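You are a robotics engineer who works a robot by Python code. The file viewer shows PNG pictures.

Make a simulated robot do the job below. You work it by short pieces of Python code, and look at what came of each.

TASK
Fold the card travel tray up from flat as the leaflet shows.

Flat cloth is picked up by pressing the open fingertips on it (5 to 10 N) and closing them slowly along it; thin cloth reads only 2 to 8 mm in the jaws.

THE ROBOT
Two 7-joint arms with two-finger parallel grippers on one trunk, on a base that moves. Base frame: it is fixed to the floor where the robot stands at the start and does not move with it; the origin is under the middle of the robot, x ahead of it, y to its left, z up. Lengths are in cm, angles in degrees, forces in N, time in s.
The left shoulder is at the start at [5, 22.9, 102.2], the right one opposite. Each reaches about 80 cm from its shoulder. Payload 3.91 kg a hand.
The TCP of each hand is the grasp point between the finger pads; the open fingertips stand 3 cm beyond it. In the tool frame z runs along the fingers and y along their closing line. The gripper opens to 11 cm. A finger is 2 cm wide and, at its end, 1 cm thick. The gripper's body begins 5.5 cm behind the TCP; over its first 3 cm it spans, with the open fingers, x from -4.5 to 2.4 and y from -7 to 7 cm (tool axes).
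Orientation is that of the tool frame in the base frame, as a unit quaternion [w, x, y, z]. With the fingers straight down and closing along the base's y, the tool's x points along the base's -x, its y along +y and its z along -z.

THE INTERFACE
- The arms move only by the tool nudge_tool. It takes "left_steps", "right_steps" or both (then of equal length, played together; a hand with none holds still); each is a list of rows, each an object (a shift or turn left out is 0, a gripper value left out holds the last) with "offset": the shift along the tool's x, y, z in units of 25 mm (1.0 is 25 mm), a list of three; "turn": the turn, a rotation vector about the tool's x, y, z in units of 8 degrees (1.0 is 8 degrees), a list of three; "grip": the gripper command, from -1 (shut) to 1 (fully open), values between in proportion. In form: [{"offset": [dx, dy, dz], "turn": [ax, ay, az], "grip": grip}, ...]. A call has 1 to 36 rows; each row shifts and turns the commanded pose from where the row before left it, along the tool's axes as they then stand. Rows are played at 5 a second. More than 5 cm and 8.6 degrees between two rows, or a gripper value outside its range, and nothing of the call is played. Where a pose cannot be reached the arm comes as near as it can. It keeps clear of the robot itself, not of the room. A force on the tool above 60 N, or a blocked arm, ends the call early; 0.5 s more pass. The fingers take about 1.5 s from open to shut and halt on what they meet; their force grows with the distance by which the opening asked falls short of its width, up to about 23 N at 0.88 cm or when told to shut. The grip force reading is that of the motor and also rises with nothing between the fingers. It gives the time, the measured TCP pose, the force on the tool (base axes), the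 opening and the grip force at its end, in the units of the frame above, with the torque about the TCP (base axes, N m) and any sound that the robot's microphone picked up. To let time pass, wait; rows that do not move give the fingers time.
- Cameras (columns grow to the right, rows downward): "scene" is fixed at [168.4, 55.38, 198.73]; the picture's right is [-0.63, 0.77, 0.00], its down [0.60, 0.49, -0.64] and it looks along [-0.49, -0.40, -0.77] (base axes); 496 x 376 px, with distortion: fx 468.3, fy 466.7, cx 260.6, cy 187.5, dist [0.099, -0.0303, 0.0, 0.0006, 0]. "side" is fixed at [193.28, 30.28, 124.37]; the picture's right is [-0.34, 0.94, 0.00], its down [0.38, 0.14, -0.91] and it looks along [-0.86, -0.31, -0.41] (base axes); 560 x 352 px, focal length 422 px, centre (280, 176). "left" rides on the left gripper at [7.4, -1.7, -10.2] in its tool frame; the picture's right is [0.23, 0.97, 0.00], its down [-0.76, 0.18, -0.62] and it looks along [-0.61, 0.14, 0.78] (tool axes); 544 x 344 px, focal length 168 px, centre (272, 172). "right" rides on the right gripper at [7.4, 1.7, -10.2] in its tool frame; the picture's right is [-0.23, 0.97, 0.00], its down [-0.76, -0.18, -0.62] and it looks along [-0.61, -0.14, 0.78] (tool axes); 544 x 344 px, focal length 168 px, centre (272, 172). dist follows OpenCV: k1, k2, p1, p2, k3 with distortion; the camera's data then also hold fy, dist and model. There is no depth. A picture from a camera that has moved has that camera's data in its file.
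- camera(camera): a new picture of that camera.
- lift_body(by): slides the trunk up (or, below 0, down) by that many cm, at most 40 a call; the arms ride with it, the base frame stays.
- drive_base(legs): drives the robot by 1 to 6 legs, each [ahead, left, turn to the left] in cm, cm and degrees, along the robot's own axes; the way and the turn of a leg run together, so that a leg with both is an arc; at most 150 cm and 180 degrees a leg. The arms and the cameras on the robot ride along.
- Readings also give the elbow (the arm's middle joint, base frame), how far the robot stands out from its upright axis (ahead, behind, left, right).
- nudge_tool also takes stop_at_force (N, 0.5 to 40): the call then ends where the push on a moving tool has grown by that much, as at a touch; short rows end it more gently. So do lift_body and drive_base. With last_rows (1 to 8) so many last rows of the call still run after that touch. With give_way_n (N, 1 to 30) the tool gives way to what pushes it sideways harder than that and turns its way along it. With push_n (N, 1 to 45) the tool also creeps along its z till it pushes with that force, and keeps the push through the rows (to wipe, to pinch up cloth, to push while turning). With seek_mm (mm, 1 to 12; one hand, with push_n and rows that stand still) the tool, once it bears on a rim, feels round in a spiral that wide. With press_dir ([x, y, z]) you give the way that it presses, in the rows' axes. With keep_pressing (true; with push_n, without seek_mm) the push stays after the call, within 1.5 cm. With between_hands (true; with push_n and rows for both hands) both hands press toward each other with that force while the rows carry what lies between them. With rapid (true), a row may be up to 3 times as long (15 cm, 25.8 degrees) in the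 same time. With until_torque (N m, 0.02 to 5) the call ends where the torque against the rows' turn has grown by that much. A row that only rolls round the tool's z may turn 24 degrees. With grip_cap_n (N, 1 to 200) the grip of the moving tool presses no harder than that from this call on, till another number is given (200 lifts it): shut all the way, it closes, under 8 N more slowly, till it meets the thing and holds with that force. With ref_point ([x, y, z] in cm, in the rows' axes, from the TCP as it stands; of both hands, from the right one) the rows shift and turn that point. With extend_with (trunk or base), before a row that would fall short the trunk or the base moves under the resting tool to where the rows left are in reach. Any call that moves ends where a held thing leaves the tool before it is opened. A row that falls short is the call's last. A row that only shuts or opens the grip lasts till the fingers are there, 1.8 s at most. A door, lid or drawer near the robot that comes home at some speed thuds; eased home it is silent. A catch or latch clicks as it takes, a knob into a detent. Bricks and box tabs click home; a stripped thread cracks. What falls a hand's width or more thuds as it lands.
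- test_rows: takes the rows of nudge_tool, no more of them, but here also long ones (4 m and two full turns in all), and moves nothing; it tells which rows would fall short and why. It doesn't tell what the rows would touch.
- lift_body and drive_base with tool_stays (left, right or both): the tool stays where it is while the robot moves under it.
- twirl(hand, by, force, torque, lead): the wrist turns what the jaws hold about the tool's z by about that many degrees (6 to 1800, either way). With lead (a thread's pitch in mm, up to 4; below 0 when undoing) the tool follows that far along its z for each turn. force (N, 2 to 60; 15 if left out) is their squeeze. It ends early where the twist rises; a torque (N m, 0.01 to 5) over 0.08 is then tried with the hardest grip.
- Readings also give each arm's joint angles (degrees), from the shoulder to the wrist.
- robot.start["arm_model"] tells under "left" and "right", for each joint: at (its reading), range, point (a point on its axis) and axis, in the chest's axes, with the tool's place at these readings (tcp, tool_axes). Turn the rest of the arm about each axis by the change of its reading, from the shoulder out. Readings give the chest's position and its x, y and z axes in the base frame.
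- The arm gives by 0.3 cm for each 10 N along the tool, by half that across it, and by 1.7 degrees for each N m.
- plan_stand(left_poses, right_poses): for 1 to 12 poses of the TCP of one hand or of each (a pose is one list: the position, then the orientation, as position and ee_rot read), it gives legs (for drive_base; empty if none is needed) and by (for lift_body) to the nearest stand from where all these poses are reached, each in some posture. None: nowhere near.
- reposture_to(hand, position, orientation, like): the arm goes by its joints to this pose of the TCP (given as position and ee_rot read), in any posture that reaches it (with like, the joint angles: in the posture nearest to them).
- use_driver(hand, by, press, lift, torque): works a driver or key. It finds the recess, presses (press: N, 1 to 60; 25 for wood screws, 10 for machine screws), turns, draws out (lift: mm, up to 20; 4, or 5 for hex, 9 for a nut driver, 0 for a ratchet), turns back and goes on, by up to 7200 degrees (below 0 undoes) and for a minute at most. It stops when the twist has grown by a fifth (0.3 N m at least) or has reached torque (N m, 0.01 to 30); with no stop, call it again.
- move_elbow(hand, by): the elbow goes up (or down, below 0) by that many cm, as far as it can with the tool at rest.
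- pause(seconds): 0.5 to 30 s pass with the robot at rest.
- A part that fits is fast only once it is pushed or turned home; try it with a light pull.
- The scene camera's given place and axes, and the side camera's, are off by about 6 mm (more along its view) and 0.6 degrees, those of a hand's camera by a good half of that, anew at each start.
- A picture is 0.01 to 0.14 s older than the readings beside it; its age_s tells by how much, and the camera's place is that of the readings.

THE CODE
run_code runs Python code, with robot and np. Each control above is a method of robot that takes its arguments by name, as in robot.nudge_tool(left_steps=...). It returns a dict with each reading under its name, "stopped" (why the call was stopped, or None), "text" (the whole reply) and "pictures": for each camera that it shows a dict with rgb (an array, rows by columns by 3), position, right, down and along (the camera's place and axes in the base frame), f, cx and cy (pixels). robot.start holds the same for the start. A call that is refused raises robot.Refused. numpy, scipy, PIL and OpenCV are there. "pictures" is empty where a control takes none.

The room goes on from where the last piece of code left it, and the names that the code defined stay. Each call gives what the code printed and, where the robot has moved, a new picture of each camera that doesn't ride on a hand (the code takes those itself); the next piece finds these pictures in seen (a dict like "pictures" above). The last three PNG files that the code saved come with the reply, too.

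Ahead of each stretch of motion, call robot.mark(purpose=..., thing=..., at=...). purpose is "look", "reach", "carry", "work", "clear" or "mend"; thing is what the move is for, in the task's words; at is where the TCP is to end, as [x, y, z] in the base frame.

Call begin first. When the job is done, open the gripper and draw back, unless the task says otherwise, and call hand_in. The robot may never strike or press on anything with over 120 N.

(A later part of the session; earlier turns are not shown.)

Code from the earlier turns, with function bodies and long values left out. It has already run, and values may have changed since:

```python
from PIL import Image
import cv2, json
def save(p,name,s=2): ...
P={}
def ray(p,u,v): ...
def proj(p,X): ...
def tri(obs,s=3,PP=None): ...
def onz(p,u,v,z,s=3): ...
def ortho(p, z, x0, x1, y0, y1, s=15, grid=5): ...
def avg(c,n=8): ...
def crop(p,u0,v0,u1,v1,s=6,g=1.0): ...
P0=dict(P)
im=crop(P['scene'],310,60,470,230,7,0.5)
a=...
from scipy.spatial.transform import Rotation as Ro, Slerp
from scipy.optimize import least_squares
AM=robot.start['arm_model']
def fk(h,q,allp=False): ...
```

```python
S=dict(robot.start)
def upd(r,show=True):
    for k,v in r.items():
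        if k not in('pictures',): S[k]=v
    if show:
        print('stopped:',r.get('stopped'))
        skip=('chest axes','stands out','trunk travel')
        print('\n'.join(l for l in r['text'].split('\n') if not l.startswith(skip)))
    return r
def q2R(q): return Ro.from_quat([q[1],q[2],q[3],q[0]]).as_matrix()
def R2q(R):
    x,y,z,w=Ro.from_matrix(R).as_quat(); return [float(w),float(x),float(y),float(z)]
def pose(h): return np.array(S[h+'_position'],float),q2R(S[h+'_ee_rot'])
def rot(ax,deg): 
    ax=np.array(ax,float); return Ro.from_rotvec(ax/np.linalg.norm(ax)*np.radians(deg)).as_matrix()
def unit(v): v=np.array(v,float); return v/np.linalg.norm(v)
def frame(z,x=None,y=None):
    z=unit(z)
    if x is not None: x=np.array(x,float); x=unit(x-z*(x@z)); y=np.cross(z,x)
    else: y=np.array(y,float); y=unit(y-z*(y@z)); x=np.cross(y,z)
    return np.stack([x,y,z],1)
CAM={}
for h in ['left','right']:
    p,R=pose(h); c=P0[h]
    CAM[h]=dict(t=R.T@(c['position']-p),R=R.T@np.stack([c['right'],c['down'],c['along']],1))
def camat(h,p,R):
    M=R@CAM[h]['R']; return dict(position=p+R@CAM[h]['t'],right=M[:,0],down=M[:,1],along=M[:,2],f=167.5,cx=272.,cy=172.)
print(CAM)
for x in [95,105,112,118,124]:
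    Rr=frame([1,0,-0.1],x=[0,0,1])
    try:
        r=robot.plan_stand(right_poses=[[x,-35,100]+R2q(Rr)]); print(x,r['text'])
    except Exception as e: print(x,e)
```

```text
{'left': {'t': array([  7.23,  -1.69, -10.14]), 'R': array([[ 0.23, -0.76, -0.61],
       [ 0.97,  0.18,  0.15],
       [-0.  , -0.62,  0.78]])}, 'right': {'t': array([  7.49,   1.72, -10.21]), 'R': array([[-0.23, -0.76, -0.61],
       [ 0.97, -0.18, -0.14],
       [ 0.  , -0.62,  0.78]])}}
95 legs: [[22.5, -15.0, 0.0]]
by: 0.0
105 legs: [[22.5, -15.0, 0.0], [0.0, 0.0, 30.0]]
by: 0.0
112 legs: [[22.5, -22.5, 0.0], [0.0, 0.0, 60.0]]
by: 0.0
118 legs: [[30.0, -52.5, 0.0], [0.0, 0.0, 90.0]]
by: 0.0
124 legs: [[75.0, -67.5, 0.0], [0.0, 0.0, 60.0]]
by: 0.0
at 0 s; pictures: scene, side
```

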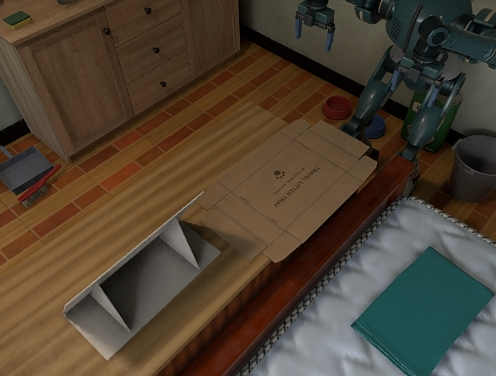

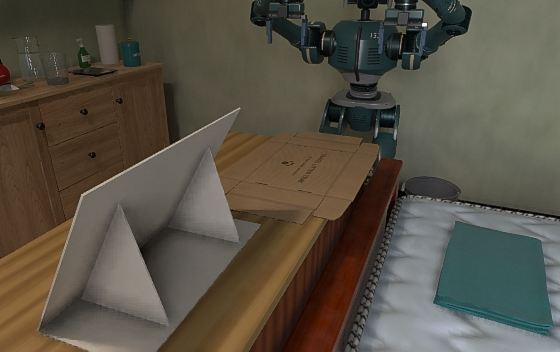

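```python
LF=np.array([[117.24,-6.08,102.0],[159.37,-6.98,102.0],[158.8,-22.5,75.7],[116.8,-21.3,75.7]])
def tochest(st,p,R=None):
    B=rot([0,0,1],st[2]); o=np.array([st[0],st[1],st[3]])
    return (B.T@(p-o), None if R is None else B.T@R)
def fkw(h,q,st):
    p,R,pts=fk(h,q,True);B=rot([0,0,1],st[2]); o=np.array([st[0],st[1],st[3]])
    return B@p+o,B@R,pts@B.T+o
m=np.zeros((344,544),np.uint8)
poly=np.array([(200,1032),(340,815),(380,785),(360,775),(425,665),(480,630),(545,510),(615,445),(660,480),(605,625),(1090,548),(1005,425),(1008,362),(1050,360),(1120,405),(1215,520),(1295,550),(1348,650),(1320,690),(1580,920),(1632,1000),(1632,1032)])//3
cv2.fillPoly(m,[poly.astype(np.int32)],1)
from scipy.ndimage import distance_transform_edt as edt, map_coordinates
mp=np.pad(m,400,constant_values=1); sdf=edt(mp==0)-edt(mp==1)
g=np.array([[(1-a)*((1-b)*LF[0]+b*LF[1])+a*((1-b)*LF[3]+b*LF[2]) for b in np.linspace(0,1,5)] for a in np.linspace(0,1,4)])
from scipy.optimize import minimize
def cost(q,st,ret=False):
    p,R,pts=fkw('right',q,st); c=camat('right',p,R)
    z=(g-c['position'])@c['along']
    if z.min()<3: return 1e3-z.min()
    uv=proj(c,g); d=map_coordinates(sdf,[uv[...,1]+400,uv[...,0]+400],order=1,mode='nearest')
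    sx=np.linalg.norm(np.diff(uv,axis=1),axis=-1)/10.5; sy=np.linalg.norm(np.diff(uv,axis=0),axis=-1)/10.2
    a=np.diff(uv,axis=1)[:-1];b=np.diff(uv,axis=0)[:,:-1]; ar=np.abs(a[...,0]*b[...,1]-a[...,1]*b[...,0])/107
    if ret: return p,R,c['position'],uv[[0,0,-1,-1],[0,-1,-1,0]],np.sqrt(ar).mean(0)
    return -np.log(ar).mean()+0.02*np.maximum(3-d,0).sum()+np.maximum(88-p[2],0)
rng=np.random.default_rng(0)
bnd=[(a+6,b-6) for a,b in AM['right']['range']]; bnd[3]=(18,138)
import time
for st in [(22.5,-14,10,102.2),(22.5,-15,30,102.2)]:
    res=[];t0=time.time()
    while time.time()-t0<12:
        q0=np.array([90,10+st[2],-85,20,rng.uniform(-150,150),rng.uniform(-60,60),rng.uniform(-150,150)])
        r=minimize(cost,q0,args=(st,),method='Powell',bounds=bnd,options=dict(maxfev=1500)) if 0 else minimize(cost,q0,args=(st,),method='Nelder-Mead',bounds=bnd,options=dict(maxfev=1200))
        res.append((r.fun,r.x))
    res.sort(key=lambda t:t[0])
    for f,q in res[:3]: print(st,f,q,*cost(q,st,True),sep='\n')
```

```text
(22.5, -14, 10, 102.2)
-3.36785105577737
[  90.99   14.41 -101.32   24.99  -96.9    40.54   68.62]
[105.33 -26.41  88.  ]
[[ 0.53 -0.41  0.74]
 [-0.66 -0.75  0.06]
 [ 0.53 -0.53 -0.67]]
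[101.06 -33.32  97.86]
[[ 11.02 209.69]
 [  2.85   2.97]
 [181.87   2.04]
 [265.66 126.8 ]]
[7.21 5.9  4.95 4.24]
(22.5, -14, 10, 102.2)
-3.28957639833612
[  94.84   14.41 -121.2    23.63  108.95  -33.42 -120.68]
[106.04 -27.62  88.79]
[[ 0.55 -0.35  0.76]
 [-0.64 -0.76  0.11]
 [ 0.54 -0.55 -0.64]]
[101.8  -34.88  98.42]
[[ 36.38 202.26]
 [ 29.35   1.98]
 [196.53   3.  ]
 [271.27 133.03]]
[6.78 5.63 4.78 4.13]
(22.5, -14, 10, 102.2)
-3.2518821667372855
[  91.21   13.25 -106.55   18.07  -79.32   34.56   53.25]
[106.67 -27.41  89.02]
[[ 0.55 -0.32  0.77]
 [-0.64 -0.76  0.14]
 [ 0.54 -0.57 -0.62]]
[102.34 -34.94  98.4 ]
[[ 49.48 198.58]
 [ 45.71   2.  ]
 [206.32   2.02]
 [278.08 134.32]]
[6.64 5.52 4.68 4.04]
(22.5, -15, 30, 102.2)
-3.4756704885002443
[  83.68   33.77  -80.31   20.38   64.93  -28.17 -122.26]
[114.94 -23.91  88.5 ]
[[ 0.46 -0.2   0.86]
 [-0.56 -0.82  0.11]
 [ 0.69 -0.53 -0.49]]
[109.23 -30.58  97.78]
[[  2.04 234.06]
 [ 89.01   1.96]
 [250.05  28.87]
 [315.79 178.91]]
[8.79 6.42 4.96 3.98]
(22.5, -15, 30, 102.2)
-3.305170049676273
[ 90.01  36.57 -88.63  21.11 -85.49  30.81  42.39]
[114.47 -23.24  92.92]
[[ 0.55 -0.16  0.82]
 [-0.62 -0.74  0.27]
 [ 0.57 -0.65 -0.5 ]]
[109.89 -31.86 101.17]
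[[121.79 211.29]
 [126.7    2.  ]
 [274.12   2.  ]
 [345.88 162.23]]
[6.94 5.67 4.74 4.05]
(22.5, -15, 30, 102.2)
-3.2886702913609027
[  74.65   35.25  -83.62   22.76   54.1    28.4  -101.4 ]
[112.82 -16.9   92.58]
[[ 0.27  0.5   0.83]
 [-0.67 -0.52  0.53]
 [ 0.69 -0.7   0.2 ]]
[107.23 -28.22  94.52]
[[200.3  128.96]
 [307.95   2.  ]
 [473.52   2.  ]
 [491.51 223.81]]
[7.83 5.81 4.54 3.67]
at 0 s; pictures: none, as the robot has not moved
```

```python
def g2c(op): return float(np.clip(op/5.5-1,-1,1))
def torows(p0,R0,seq):
    rows=[];p,R=p0,R0
    for e in seq:
        pn,Rn=np.array(e[0],float),e[1]
        row=dict(offset=[float(x) for x in R.T@(pn-p)/2.5],turn=[float(x) for x in np.degrees(Ro.from_matrix(R.T@Rn).as_rotvec())/8])
        if len(e)>2 and e[2] is not None: row['grip']=g2c(e[2])
        rows.append(row);p,R=pn,Rn
    return rows
def slerp(Ra,Rb,t): return Ra@Ro.from_rotvec(Ro.from_matrix(Ra.T@Rb).as_rotvec()*t).as_matrix()
def ang(Ra,Rb): return np.degrees(Ro.from_matrix(Ra.T@Rb).magnitude())
def path(start,wps,v=3.5,w=7,n=None,op=None,smooth=0):
    # polyline through wps, sampled evenly, corners rounded
    W=[(np.array(start[0],float),start[1])]+[(np.array(e[0],float),e[1]) for e in wps]
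    L=np.array([max(np.linalg.norm(b[0]-a[0])/v,ang(a[1],b[1])/w,1e-6) for a,b in zip(W,W[1:])]);C=np.r_[0,np.cumsum(L)]
    n=n or max(1,int(np.ceil(C[-1])))
    out=[]
    for s in np.linspace(0,C[-1],n+1):
        i=min(np.searchsorted(C,s,'right')-1,len(L)-1);t=(s-C[i])/L[i]
        out.append([W[i][0]*(1-t)+W[i+1][0]*t,slerp(W[i][1],W[i+1][1],t),op])
    for k in range(smooth):
        o2=[list(e) for e in out]
        for i in range(1,n):
            o2[i][0]=0.5*out[i][0]+0.25*(out[i-1][0]+out[i+1][0]);o2[i][1]=slerp(out[i][1],slerp(out[i-1][1],out[i+1][1],.5),.5)
        out=o2
    return out[1:]
def mk(left=None,right=None,starts=None):
    kw={};n=max(len(left or []),len(right or []))
    for h,s in (('left',left),('right',right)):
        if s:
            s=list(s)+[s[-1]]*(n-len(s)); st=(starts or {}).get(h) or pose(h)
            kw[h+'_steps']=torows(st[0],st[1],s)
    return kw
def test(left=None,right=None):
    r=robot.test_rows(**mk(left,right));print(r['text']);return r
def go(left=None,right=None,show=True,starts=None,**k):
    return upd(robot.nudge_tool(**mk(left,right,starts),**k),show)
robot.mark(purpose='look',thing='leaflet',at=[105,-27.5,89.5])
r=upd(robot.drive_base(legs=[[9,-13,0],[13,-2,8]]))
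print(r['stands out'])
```

```text
stopped: None
clock: 2.9
left_position: [71.1, 12.82, 108.57]
left_ee_rot: [0.001, -0.07, 0.998, 0.0]
left_ft_force: [-0.6, 0.4, -0.2]
left_ft_torque: [0.0, 0.02, 0.01]
left_opening: 11.01
left_grasp_force: 0.1
left_joint angles: [115.5, 26.8, -85.1, 61.7, -76.7, 114.7, -141.1]
left_elbow: [46.82, 24.89, 114.63]
right_position: [73.88, -25.31, 109.78]
right_ee_rot: [0.0, -0.069, 0.998, 0.0]
right_ft_force: [0.4, 0.0, 0.8]
right_ft_torque: [-0.02, 0.0, -0.04]
right_opening: 11.0
right_grasp_force: 0.0
right_joint angles: [117.7, 28.5, -85.4, 67.8, -72.9, 115.2, -136.0]
right_elbow: [55.92, -45.66, 115.65]
robot x, y, heading: [21.34, -13.82, 8.0]
chest position: [21.28, -13.91, 102.25]
[57.8, 29.5, 41.5, 42.4]
at 3 s; pictures: scene, side
```

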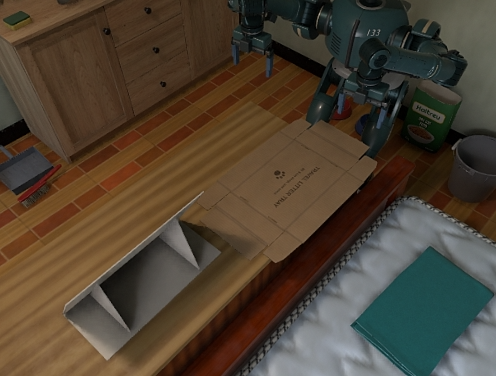

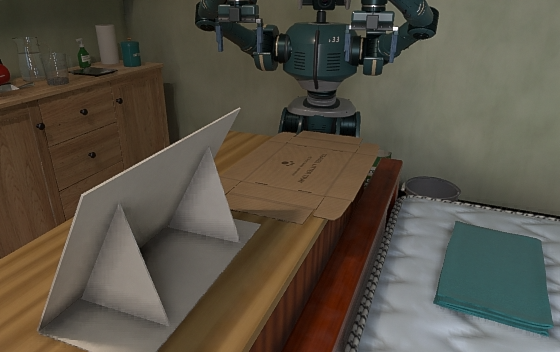

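```python
def stand(): return (S['chest position'][0],S['chest position'][1],S['robot x, y, heading'][2],S['chest position'][2])
P1={c:avg(c,4) for c in ['left','right']}
save(P1['left'],'l.png',3)
st=stand(); pR,RR=pose('right'); qR=np.array(S['right_joint angles'])
def cost2(q):
    p,R,_=fkw('right',q,st); return cost(q,st)+0.002*ang(R,RR)
res=[];t0=time.time()
while time.time()-t0<25:
    q0=np.array([92,14,-90,22,rng.uniform(-110,-50),rng.uniform(0,70),rng.uniform(-160,70)])
    r=minimize(cost2,q0,method='Nelder-Mead',bounds=bnd,options=dict(maxfev=1200))
    r=minimize(cost2,r.x,method='Nelder-Mead',bounds=bnd,options=dict(maxfev=800))
    res.append((r.fun,r.x))
res.sort(key=lambda t:t[0])
for f,q in res[:8]:
    o=cost(q,st,True); print(round(f,2),q,ang(o[1],RR).round(),o[0],o[1][:,2],o[1][:,0],o[3].ravel().round(),o[4])
```

```text
-3.04 [ 90.1   13.7  -97.88  22.22 -93.74  40.28  60.07] 138.0 [103.75 -28.83  88.  ] [ 0.74  0.09 -0.67] [ 0.55 -0.65  0.52] [ 15. 202.   2.   2. 178.   2. 254. 128.] [6.79 5.7  4.87 4.23]
-3.04 [ 89.02  14.14 -92.19  22.7  -99.22  41.35  59.98] 138.0 [103.74 -28.96  88.  ] [ 0.74  0.09 -0.67] [ 0.55 -0.65  0.52] [ 15. 202.   2.   2. 178.   2. 254. 128.] [6.78 5.69 4.87 4.23]
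-2.87 [  85.06   14.7   -64.15   18.61 -111.46   41.74   42.76] 142.0 [104.69 -30.89  89.4 ] [ 0.76  0.18 -0.62] [ 0.58 -0.62  0.53] [ 59. 188.  48.   2. 202.   2. 264. 135.] [6.02 5.18 4.52 4.  ]
-2.78 [102.31  12.63 -96.13  18.   -89.16  63.09  51.26] 138.0 [100.54 -30.74  99.19] [ 0.61  0.05 -0.79] [ 0.64 -0.61  0.46] [ 98. 181.   2.   2. 169.   2. 256. 119.] [5.18 4.83 4.52 4.25]
-2.73 [  86.14   34.54  -50.83   18.21 -105.14   54.06    1.67] 155.0 [100.62 -53.4   91.89] [ 0.73  0.14 -0.67] [ 0.66 -0.39  0.64] [  2. 180.   2.   2. 162.  35. 189. 159.] [5.17 4.78 4.45 4.15]
-2.68 [  93.82   12.24 -136.09   24.66  -39.78   14.95   41.31] 145.0 [105.58 -27.03  88.  ] [ 0.85  0.23 -0.48] [ 0.5  -0.64  0.58] [ 78. 164. 108.   2. 242.   2. 290. 130.] [5.9  4.8  4.01 3.41]
-2.68 [ 98.6   11.96 -71.61  25.54 -65.07  21.78  11.68] 164.0 [103.43 -16.93 115.05] [ 0.82  0.57 -0.02] [ 0.44 -0.62  0.65] [331. 140. 355.   2. 499.   2. 541. 174.] [5.63 4.81 4.18 3.67]
-2.6 [ 100.65    8.15 -141.     30.39  -76.05  -18.55   82.04] 162.0 [104.98 -16.68 102.13] [0.87 0.5  0.04] [ 0.34 -0.66  0.67] [268. 124. 315.   2. 454.   2. 500. 163.] [5.95 4.73 3.88 3.26]
at 3 s; pictures: l.png
```

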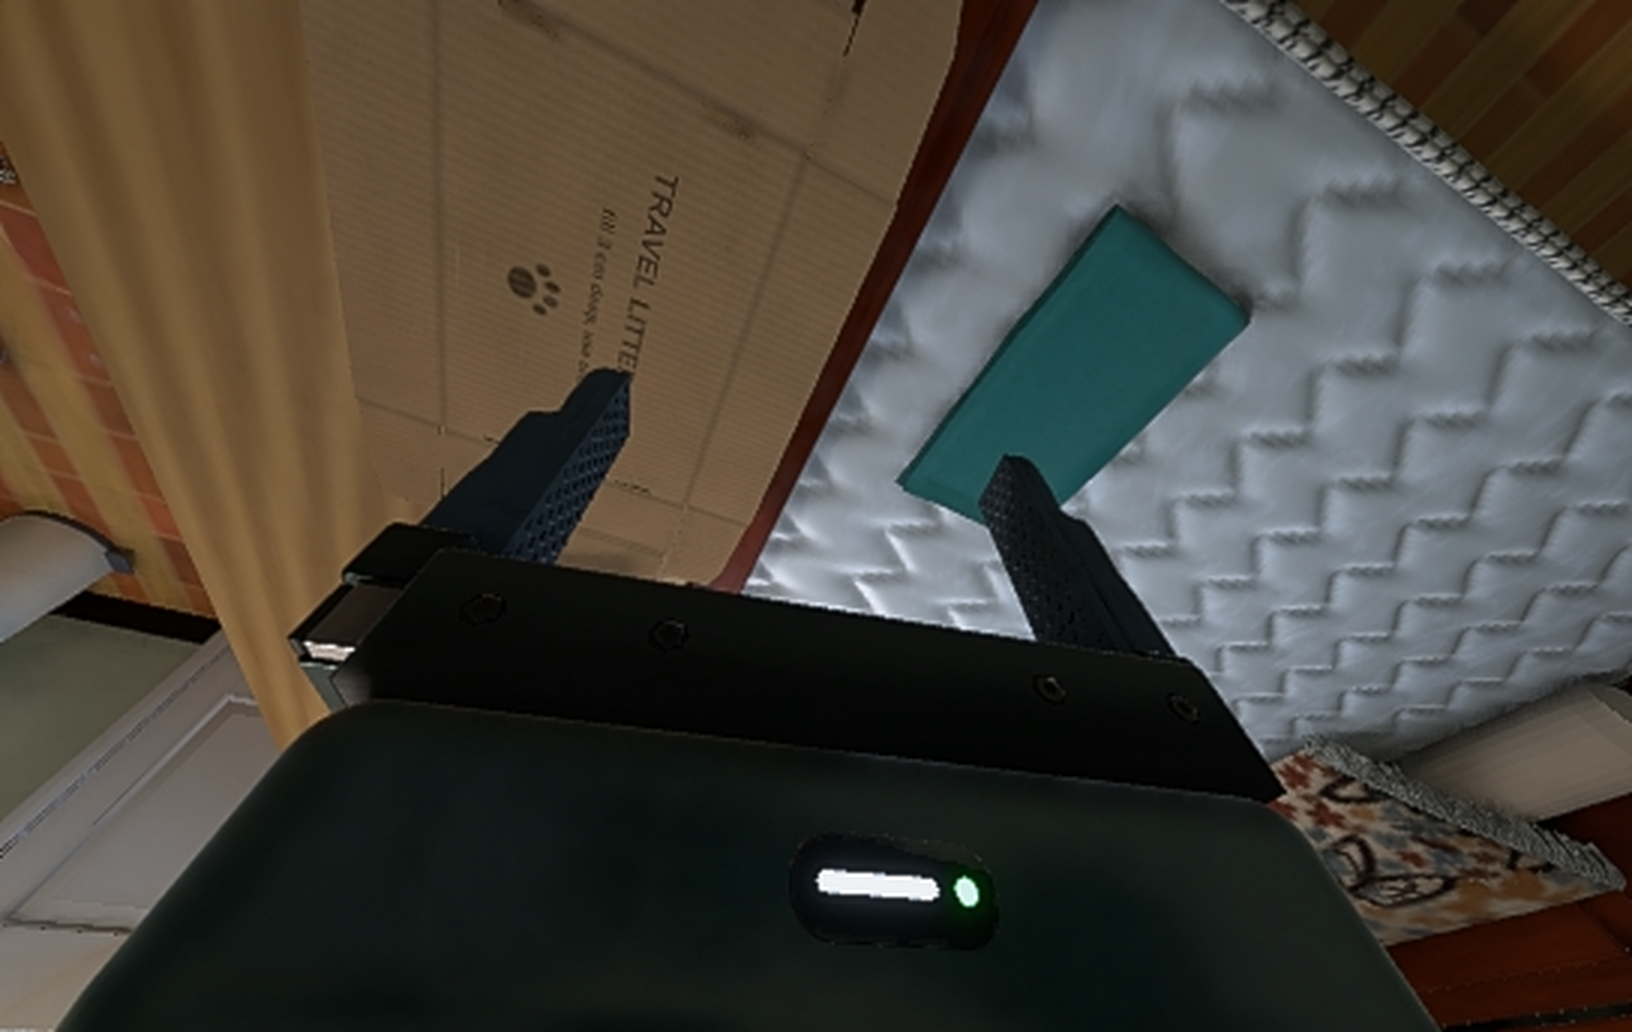

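```python
pl=np.array([103.5,-30,89.5]);Rl=frame([0.75,0.12,-0.65],x=[0.56,-0.64,0.52])
print(proj(camat('right',pl,Rl),LF))
seq=path(pose('right'),[(pl,Rl)],w=8)
print(len(seq)); r=test(right=seq)
```

```text
[[ 49.59 192.6 ]
 [ 33.49   9.33]
 [190.73   6.89]
 [259.86 130.51]]
18
right hand would fall short: row 5, 6, 7, 8, 9, 10, 11, 12, 13, 14, 15, 16, 17, 18 (row 5: joint 7 at its end (1 is at the shoulder); short by 1.6 cm and 7.0 degrees; another posture of the arm reaches the last pose; with extend_with the robot looks for a place from which the rows are in reach)
at 3 s; pictures: scene, side
```

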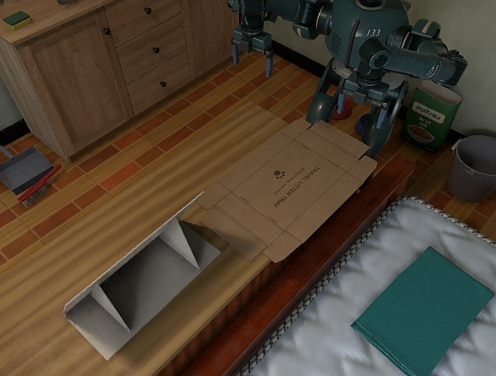

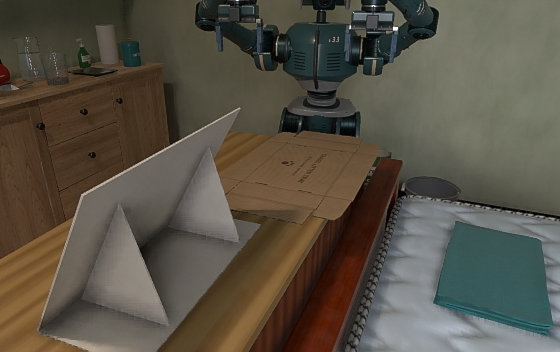

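```python
def ik(h,p,R,q0,st=None,wq=0.002,mar=2):
    st=st or stand(); rg=np.array(AM[h]['range']);lo,hi=rg[:,0]+mar,rg[:,1]-mar
    q0=np.clip(np.array(q0,float),lo+.01,hi-.01)
    def f(q):
        a,B,_=fkw(h,q,st); return np.r_[a-p,np.degrees(Ro.from_matrix(B.T@R).as_rotvec())*0.3,wq*(q-q0)]
    r=least_squares(f,q0,bounds=(lo,hi),max_nfev=60); return r.x,np.linalg.norm(r.fun[:6])
q1,e=ik('right',pl,Rl,[89,14,-92,23,-99,41,60]);print(q1,e)
tr=np.array([fkw('right',qR+(q1-qR)*t,st)[0] for t in np.linspace(0,1,11)]);print(tr)
if e<0.1 and tr[:,0].max()<108 and tr[:,2].min()>86:
    robot.mark(purpose='look',thing='leaflet',at=pl.tolist())
    upd(robot.reposture_to(hand='right',position=pl.tolist(),orientation=R2q(Rl),like=q1.tolist()))
    PL=avg('right',12); save(PL,'r.png',3)
    uv=proj(PL,LF).astype(np.float32);print(uv)
    H=cv2.getPerspectiveTransform(uv,np.float32([[100,100],[1360,100],[1360,1010],[100,1010]]))
    Image.fromarray(cv2.warpPerspective(PL['rgb'],H,(1460,1110),flags=cv2.INTER_LANCZOS4)).save('leaf.png')
```

```text
[ 90.15  19.36 -92.04  30.16 -99.53  40.63  61.24] 0.0005295807784545883
[[ 73.91 -25.3  109.77]
 [ 77.46 -24.26 107.73]
 [ 81.04 -23.59 105.66]
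 [ 84.58 -23.3  103.58]
 [ 88.02 -23.4  101.48]
 [ 91.3  -23.86  99.38]
 [ 94.36 -24.65  97.29]
 [ 97.14 -25.72  95.24]
 [ 99.61 -27.01  93.25]
 [101.74 -28.46  91.33]
 [103.5  -30.    89.5 ]]
stopped: None
clock: 7.2
left_position: [71.13, 12.85, 108.58]
left_ee_rot: [0.001, -0.071, 0.997, 0.0]
left_ft_force: [-0.4, -0.2, -1.0]
left_ft_torque: [0.01, 0.0, 0.01]
left_opening: 11.01
left_grasp_force: 0.1
left_joint angles: [115.5, 26.8, -85.1, 61.7, -76.7, 114.7, -141.1]
left_elbow: [47.15, 25.37, 114.78]
right_position: [103.52, -29.98, 89.51]
right_ee_rot: [-0.192, 0.861, -0.289, 0.372]
right_ft_force: [0.9, -0.8, 0.0]
right_ft_torque: [-0.03, 0.01, 0.03]
right_opening: 11.0
right_grasp_force: 0.0
right_joint angles: [90.2, 18.8, -92.4, 29.2, -98.8, 40.5, 60.5]
right_elbow: [60.38, -39.52, 102.41]
robot x, y, heading: [21.02, -14.03, 8.2]
chest position: [21.32, -13.92, 102.25]
[[ 47.12 191.55]
 [ 31.26   6.89]
 [190.21   5.58]
 [259.53 129.76]]
at 7 s; pictures: scene, side, r.png, leaf.png
```

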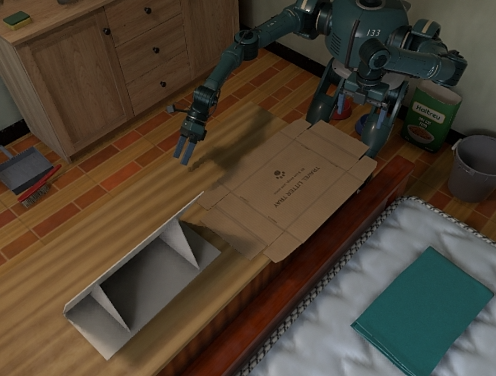

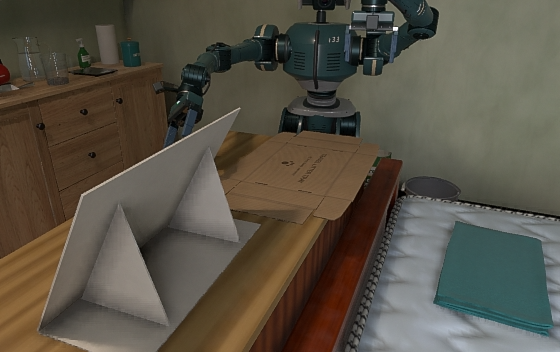

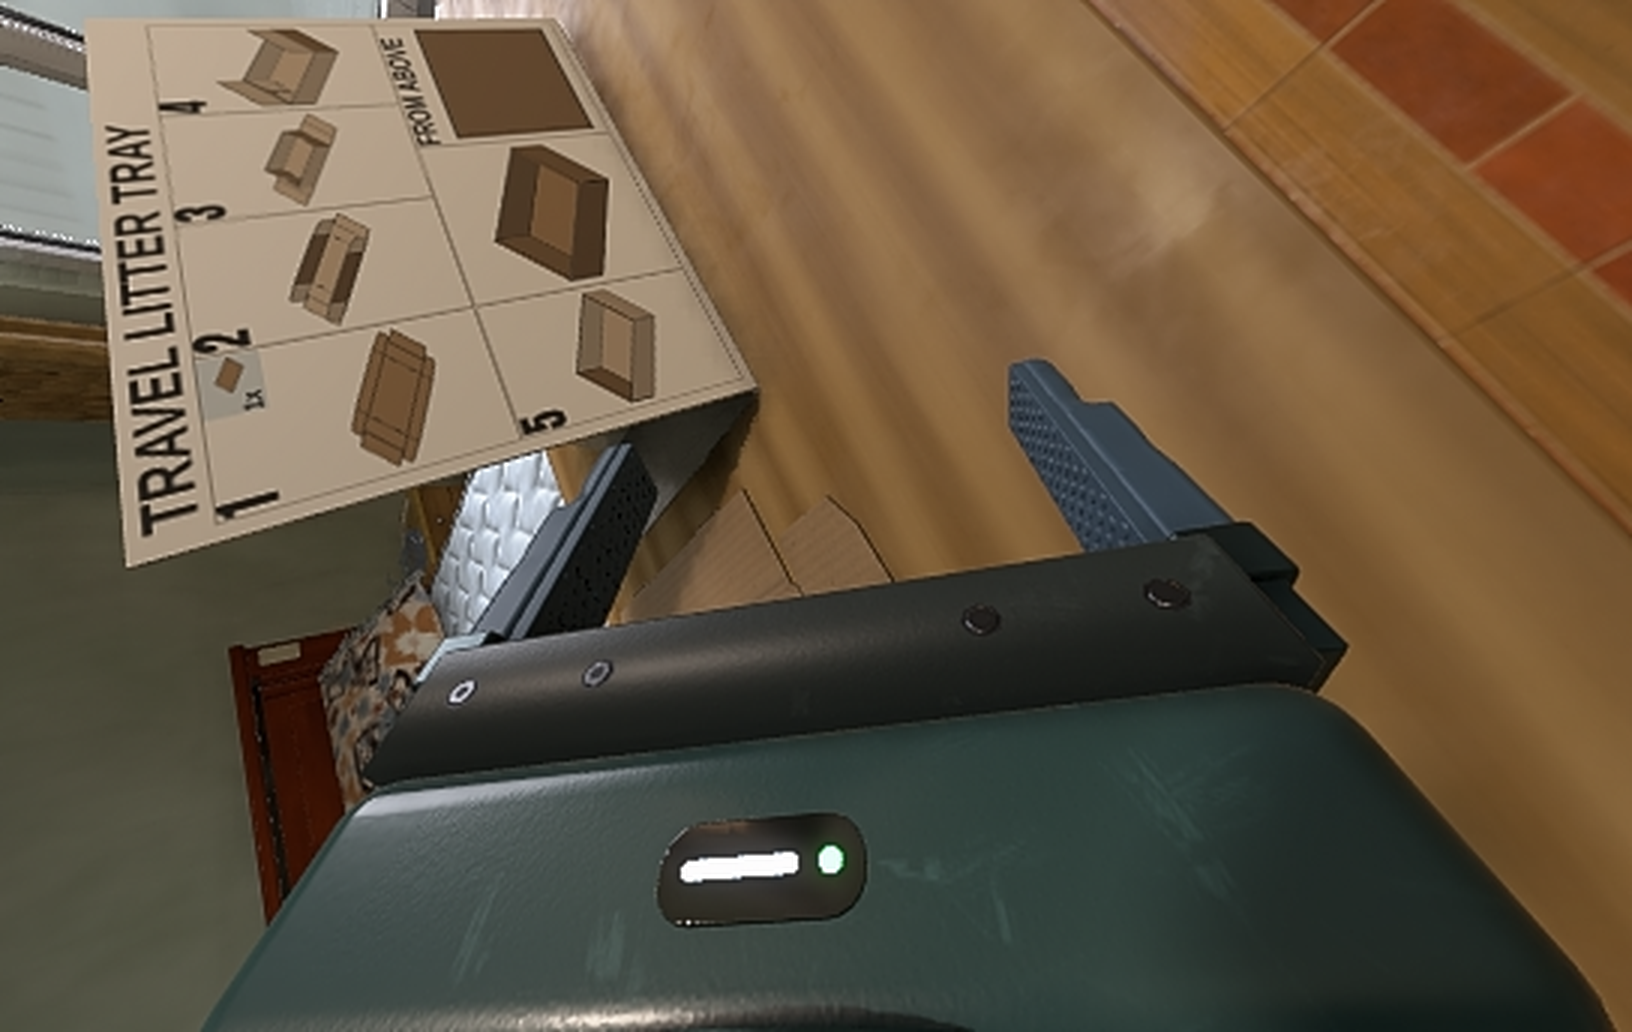

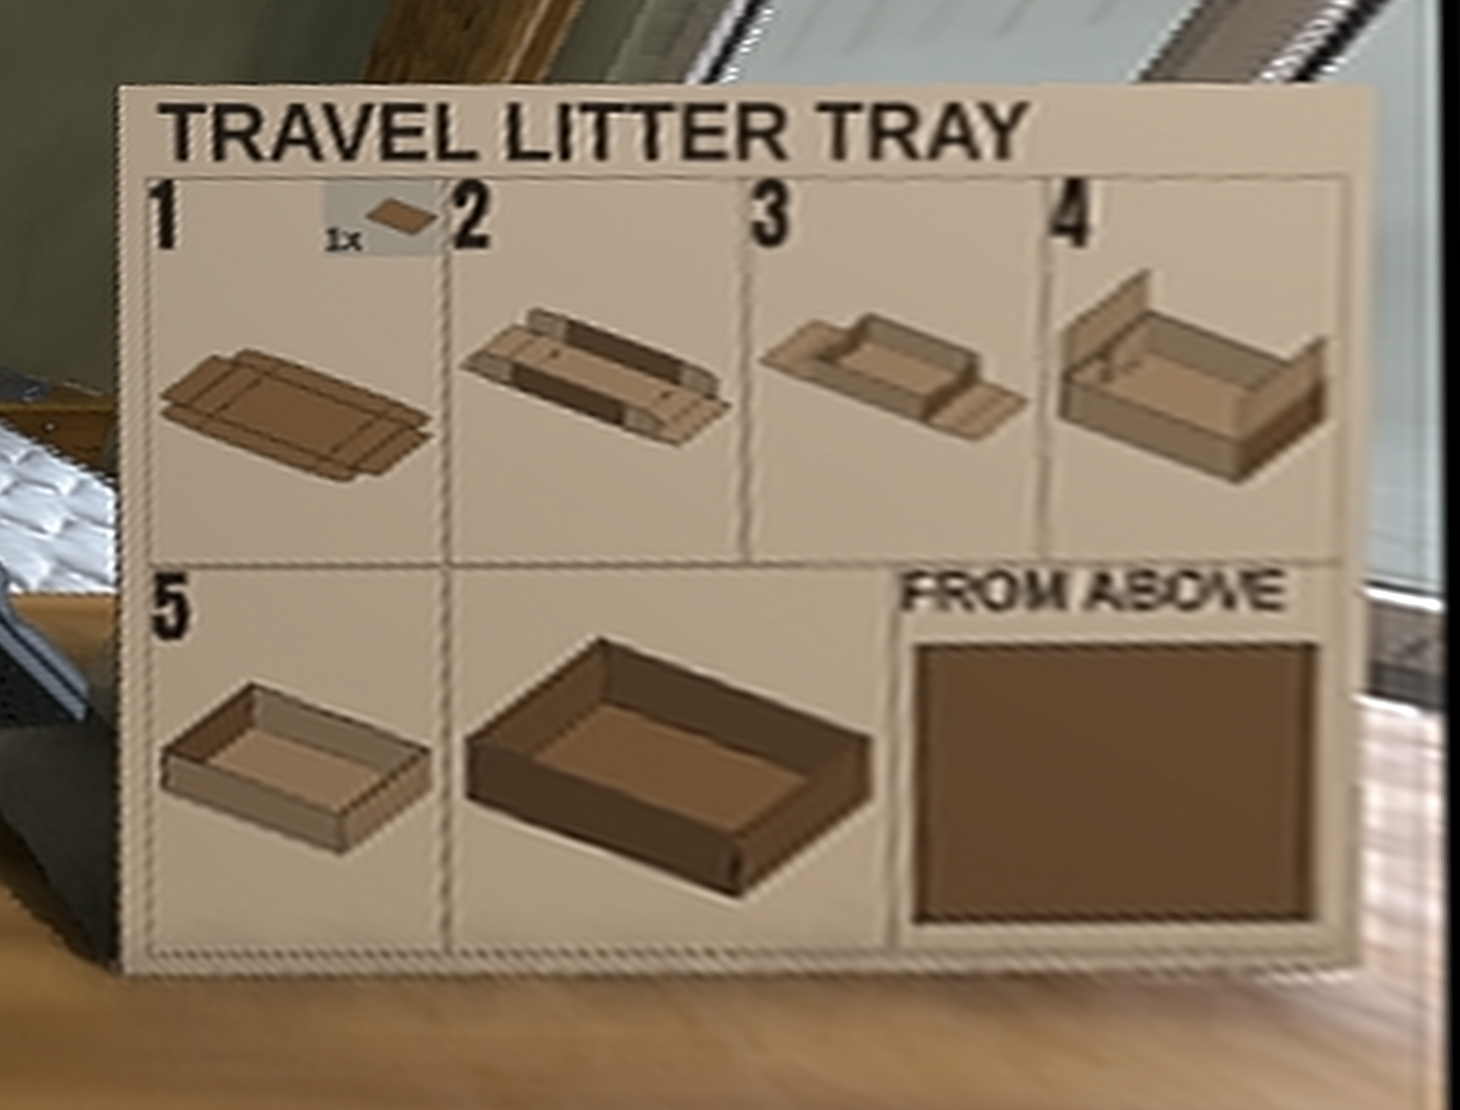

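```python
def adj(p,d):
    q=dict(p);M=np.stack([p['right'],p['down'],p['along']],1)
    q['position']=np.array(p['position'])+M@d[:3];M2=M@Ro.from_rotvec(np.radians(d[3:])).as_matrix()
    q['right'],q['down'],q['along']=M2.T;return q
# params: cx,cy,yaw,z,L/2,W/2,H,earL,spine,flap
def cardlines(m):
    cx,cy,yaw,z,a,b,H,E,sp,F=m;B=rot([0,0,1],yaw);o=np.array([cx,cy,z]);T=lambda u,v:o+B@np.array([u,v,0])
    Ls=[]
    for s in(1,-1):
        Ls+=[('d',T(-a+1,s*b),T(a-1,s*b)),('e',T(-a+1,s*(b+H)),T(a-1,s*(b+H))),('d',T(s*(a+sp),-b+1.5),T(s*(a+sp),b-1.5))]
        for v0,v1 in[(-17.5,-13),(-10.5,-9),(-3.5,3.5),(9,10.5),(13,17.5)]: Ls.append(('d',T(s*a,v0),T(s*a,v1)))
        Ls.append(('e',T(s*(a+F),-3.5),T(s*(a+F),3.5)))
        for t in(1,-1): Ls.append(('e',T(s*(a+E),t*13),T(s*(a+E),t*16)))
    return Ls
views=[('scene',P0['scene']),('side',P0['side']),('left',P0['left']),('right',P0['right']),('left',P1['left']),('right',P1['right'])]
names=['scene','side','left','right']
x=np.r_[81.8,-2.6,-2.6,75.8,16.65,11.75,7.0,10.8,7.6,15.2,np.zeros(24)]
def measure(x,wd):
    obs=[]
    for vi,(c,p) in enumerate(views):
        k=names.index(c);q=adj(p,x[10+6*k:16+6*k]);G=p['rgb'].astype(float)
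        for li,(ty,A,B) in enumerate(cardlines(x[:10])):
            Ln=np.linalg.norm(B-A);n=max(1,int(Ln/5));d=unit(B-A);nn=np.array([-d[1],d[0],0])
            for j in range(n):
                ts=(j+np.linspace(0,1,15))/n;ss=np.linspace(-wd-.6,wd+.6,int((2*wd+1.2)/0.05)+1)
                X=A+ts[:,None,None]*(B-A)+ss[None,:,None]*nn
                if ((X-q['position'])@q['along']).min()<3: continue
                uv=proj(q,X)-0.5
                if uv.min()<1 or uv[...,0].max()>G.shape[1]-2 or uv[...,1].max()>G.shape[0]-2: continue
                I=np.stack([map_coordinates(G[...,ch],[uv[...,1],uv[...,0]],order=1) for ch in range(3)],-1)
                card=(I[...,0]>60)&(I[...,0]>1.45*I[...,2])
                pr=I.mean(0)
                from scipy.ndimage import gaussian_filter1d as gf
                if ty=='d':
                    if card.mean()<0.98: continue
                    rsp=gf(pr.sum(1),3,order=2,mode='nearest')
                else:
                    if max(card[:,:10].mean(),card[:,-10:].mean())<0.98: continue
                    rsp=np.linalg.norm(gf(pr,2,axis=0,order=1,mode='nearest'),axis=1)
                i=12+np.argmax(rsp[12:-12])
                if i in(12,len(ss)-13): continue
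                obs.append((vi,li,proj(q,A+(j+.5)/n*(B-A)+ss[i]*nn),1.0 if ty=='d' else 0.5))
    return obs
sig=np.r_[[.5,.5,.9,.45,.45,.45]*2,[.25,.25,.3,.25,.25,.25]*2]
def resid(x,obs):
    Ls=cardlines(x[:10]);qs=[adj(p,x[10+6*names.index(c):16+6*names.index(c)]) for c,p in views];r=[]
    for vi,li,uv,w in obs:
        a,b=proj(qs[vi],Ls[li][1]),proj(qs[vi],Ls[li][2]);d=unit(b-a);r.append(w*((uv-a)[0]*d[1]-(uv-a)[1]*d[0])/0.3)
    r=np.array(r);r=np.sign(r)*np.sqrt(4*np.log1p(r*r/4))
    return np.r_[r,x[10:]/sig]
for wd in(1.2,0.7,0.5):
    obs=measure(x,wd);r=least_squares(resid,x,args=(obs,));x=r.x
    print(len(obs),np.sqrt(np.mean(r.fun[:-24]**2))*.3,x[:10])
print(x[10:].reshape(4,6)); print(np.sqrt(np.diag(np.linalg.inv(r.jac.T@r.jac)))[:10])
XC=x.copy();DC={c:x[10+6*k:16+6*k] for k,c in enumerate(names)}
a=[ortho(adj(P0[c],DC[c]),x[3]-.15,45,170,-50,22,s=8) for c in ['scene','side','right']]
Image.fromarray(np.hstack(a)).save('o1.png')
```

```text
202 0.30695782180973824 [82.05 -1.99 -2.75 76.11 16.64 11.66  7.36 10.86  7.47 15.31]
207 0.2962676028321492 [82.08 -2.03 -2.68 76.17 16.7  11.64  7.36 10.85  7.42 15.29]
203 0.25707060076200916 [82.1  -2.03 -2.68 76.11 16.72 11.65  7.36 10.88  7.38 15.3 ]
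[[-0.02  0.1  -0.53 -0.12  0.03 -0.07]
 [ 0.09 -0.1  -0.16 -0.05  0.41  0.06]
 [ 0.12 -0.27 -0.05 -0.    0.03  0.2 ]
 [ 0.01  0.19  0.01 -0.12  0.17 -0.26]]
[0.19 0.18 0.1  0.22 0.04 0.03 0.03 0.06 0.03 0.08]
at 7 s; pictures: o1.png
```

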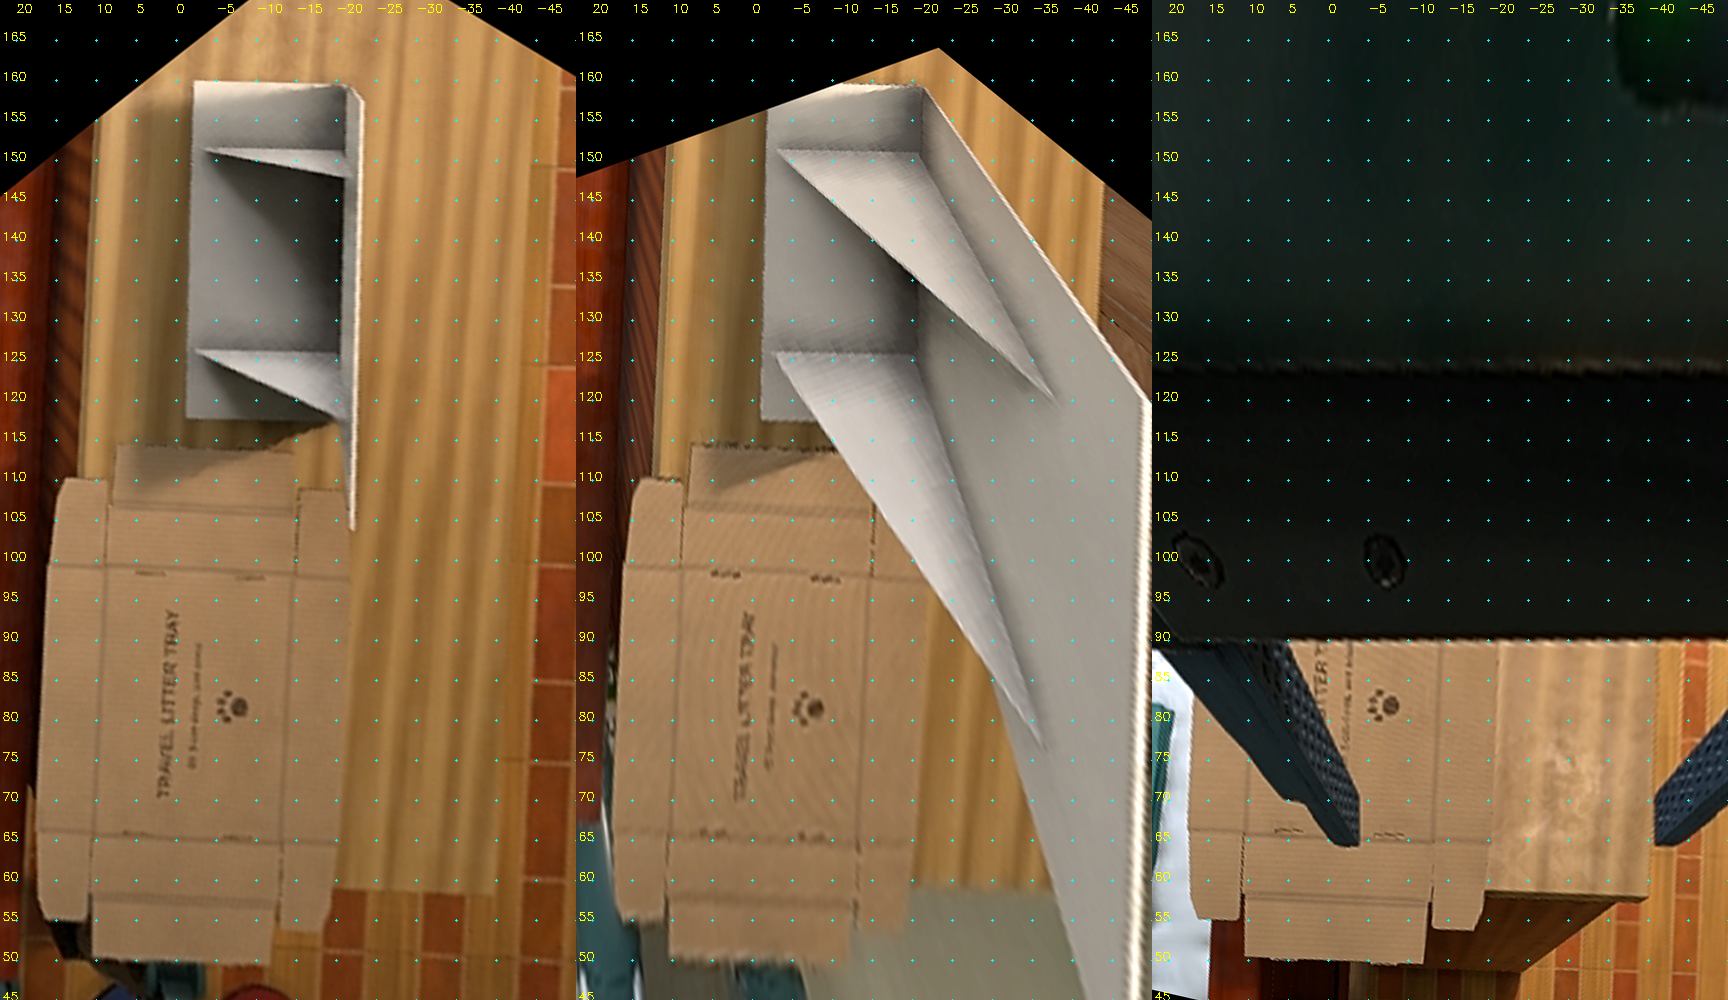

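```python
c=adj(camat('right',np.zeros(3),np.eye(3)),DC['right']);c['rgb']=PL['rgb']
ys=np.arange(-10,10,1/60);zs=np.arange(4,-8,-1/60);Z,Y=np.meshgrid(zs,ys,indexing='ij')
uv=proj(c,np.stack([np.full_like(Z,1.0),Y,Z],-1)).astype(np.float32)-.5
im=cv2.remap(c['rgb'],uv[...,0],uv[...,1],cv2.INTER_CUBIC);im=(255*(im/255)**.6).astype(np.uint8)
for z in range(-7,4):
    cv2.putText(im,str(z),(2,(4-z)*60),0,.5,(255,255,0),1)
    for y in range(-9,10): cv2.circle(im,((y+10)*60,(4-z)*60),2,(0,255,255),-1)
for y in range(-9,10): cv2.putText(im,str(y),((y+10)*60,14),0,.5,(255,255,0),1)
Image.fromarray(im).save('a.png')
Z0=76.05
T=dict(c=np.array([82.1,-2.03,Z0]),yaw=-2.68)
def TB(): return rot([0,0,1],T['yaw'])
def W(u,v,h=0): return T['c']+TB()@np.array([u,v,h],float)
def D(u,v,h=0): return TB()@np.array([u,v,h],float)
A_,B_,H_,E_=16.72,11.65,7.25,10.85
RL=frame(D(0.612,-0.612,-0.5),x=[0,0,1])
pL=W(-5,21,0)-3*RL[:,2]
qL=np.array(S['left_joint angles'])
for q0 in([60,30,-70,80,-80,30,40],[60,30,-50,80,80,-30,-130],[60,30,-50,80,0,30,-70]):
    q,e=ik('left',pL,RL,q0);print(q,e,fkw('left',q,stand())[2][[3,5]].ravel())
Rp=frame([0,0,-1],x=D(1,0));pp=W(-4,0,5)
q2,e=ik('right',pp,Rp,[95,0,-90,40,-90,85,50]);print(q2,e)
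print(ik('right',np.array([72,-9.3,79]),rot([0,0,1],-90)@Rp,q2))
sq=path(pose('right'),[(W(-3,-2,11),Rp),(pp,Rp)],smooth=2);print(len(sq))
r=test(right=sq+path(sq[-1],[(W(-4,0,3),Rp)])+[(np.array([72,-9.3,79]),rot([0,0,1],-90)@Rp)])
```

```text
[ 45.08  50.61 -45.96  75.04 -67.47  49.18 -61.95] 0.003177884515092591 [35.26 34.5  88.56 65.27 33.26 87.07]
[  97.53   50.74 -133.56   75.     13.77   32.86 -108.28] 0.0030745346712695984 [ 40.24  35.27 103.61  65.26  33.27  87.05]
[ 64.82  56.68 -79.61  75.01 -41.82  38.09 -73.34] 0.001137074631927094 [36.34 36.46 94.64 65.27 33.27 87.06]
[ 88.38  -9.48 -92.25  35.25 -89.31  87.54  55.62] 0.00035903718917892875
(array([ 86.72,  13.93, -93.01,  76.87, -92.25,  85.58, 163.98]), np.float64(0.0027218074162249895))
13
every row is in reach
at 7 s; pictures: scene, side, a.png
```

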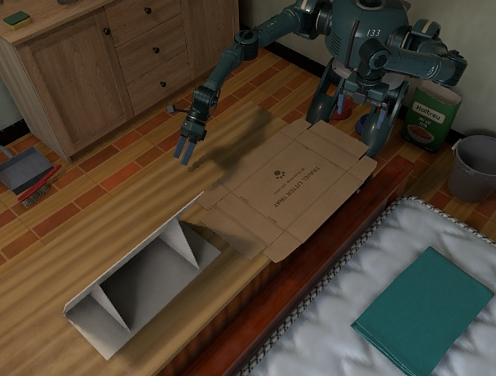

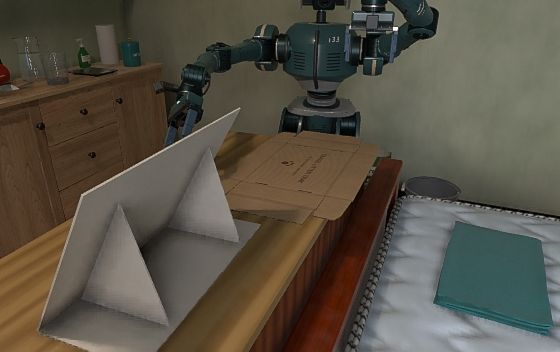

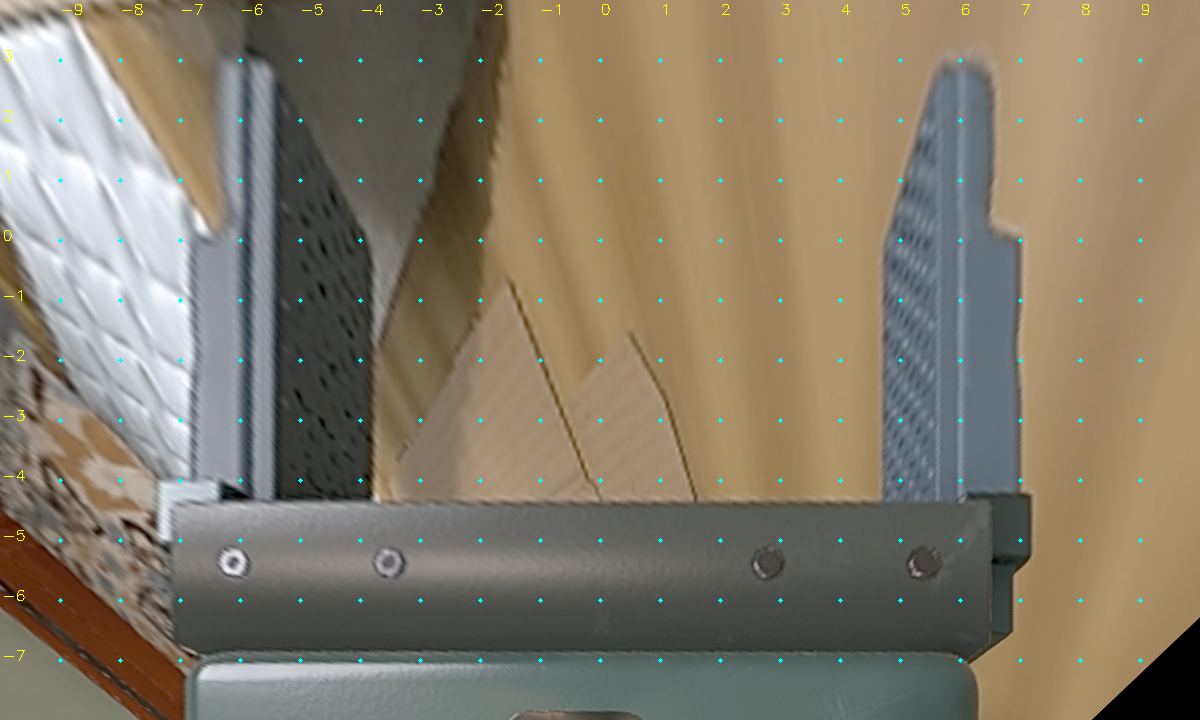

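```python
Rp=rot([0,0,1],20)@frame([0,0,-1],x=D(1,0))
def tip2tcp(t,R): return np.array(t)-3*R[:,2]
sl=path(pose('left'),[(tip2tcp(W(-5,B_+12,6),RL),RL),(tip2tcp(W(-5,B_+10,-0.5),RL),RL)],op=0,smooth=2,w=8)
sr=path(pose('right'),[(W(-3,-2,10),Rp),(W(-4,0,4.2),Rp)],n=len(sl),op=8,smooth=2)
print(len(sl))
r=test(sl,sr)
if 'every row' in r['text']:
    robot.mark(purpose='reach',thing='card travel tray: floor and left long wall',at=W(-4,0,3).tolist())
    go(sl,sr)
    P2={c:adj(avg(c,3),DC[c]) for c in ['left','right']}
    save(P2['left'],'l.png',2);save(P2['right'],'r.png',2)
    p,R=pose('right')
    go(right=[(W(-4,0,4.2-0.3*i),Rp) for i in range(1,8)],stop_at_force=4)
```

```text
19
every row is in reach
stopped: None
clock: 11.4
left_position: [76.54, 21.75, 77.36]
left_ee_rot: [0.203, 0.792, -0.351, 0.456]
left_ft_force: [-1.0, 0.4, 0.1]
left_ft_torque: [0.03, 0.03, -0.04]
left_opening: 0.0
left_grasp_force: 18.2
left_joint angles: [68.9, 57.0, -86.2, 73.4, -35.3, 37.9, -77.7]
left_elbow: [36.93, 36.44, 95.42]
right_position: [77.89, -1.79, 80.19]
right_ee_rot: [-0.003, 0.989, 0.151, -0.001]
right_ft_force: [-0.8, 0.6, 0.3]
right_ft_torque: [0.0, 0.0, -0.04]
right_opening: 7.98
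right_grasp_force: 0.0
right_joint angles: [88.8, -9.8, -96.3, 35.3, -85.5, 85.3, 35.6]
right_elbow: [58.25, -24.86, 101.19]
left joints allow a turn about the tool's z of: [100.0, -290.0]
right joints allow a turn about the tool's z of: [130.0, -200.0]
robot x, y, heading: [21.02, -14.03, 8.2]
chest position: [21.31, -13.92, 102.23]
stopped: stopped in row 6 (right hand): the force on the tool changed by as much as was asked; the commanded pose now lies on the row's line, as far along as the tool got
clock: 13.1
left_position: [76.52, 21.78, 77.36]
left_ee_rot: [0.203, 0.793, -0.352, 0.455]
left_ft_force: [0.6, -0.3, 0.0]
left_ft_torque: [-0.01, 0.02, -0.02]
left_opening: 0.0
left_grasp_force: 17.8
left_joint angles: [69.0, 57.0, -86.2, 73.4, -35.4, 38.0, -77.6]
left_elbow: [36.93, 36.44, 95.42]
right_position: [78.32, -1.99, 79.28]
right_ee_rot: [0.0, 0.989, 0.15, 0.002]
right_ft_force: [-0.3, 0.1, 0.9]
right_ft_torque: [-0.04, 0.01, 0.0]
right_opening: 7.98
right_grasp_force: 0.0
right_joint angles: [87.9, -10.5, -96.7, 33.4, -85.9, 84.6, 34.5]
right_elbow: [58.03, -24.0, 100.98]
right joints allow a turn about the tool's z of: [130.0, -200.0]
robot x, y, heading: [21.02, -14.03, 8.2]
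chest position: [21.32, -13.92, 102.22]
stopped in row 6 (right hand): the force on the tool changed by as much as was asked; the commanded pose now lies on the row's line, as far along as the tool got
at 13 s; pictures: scene, side, l.png, r.png
```

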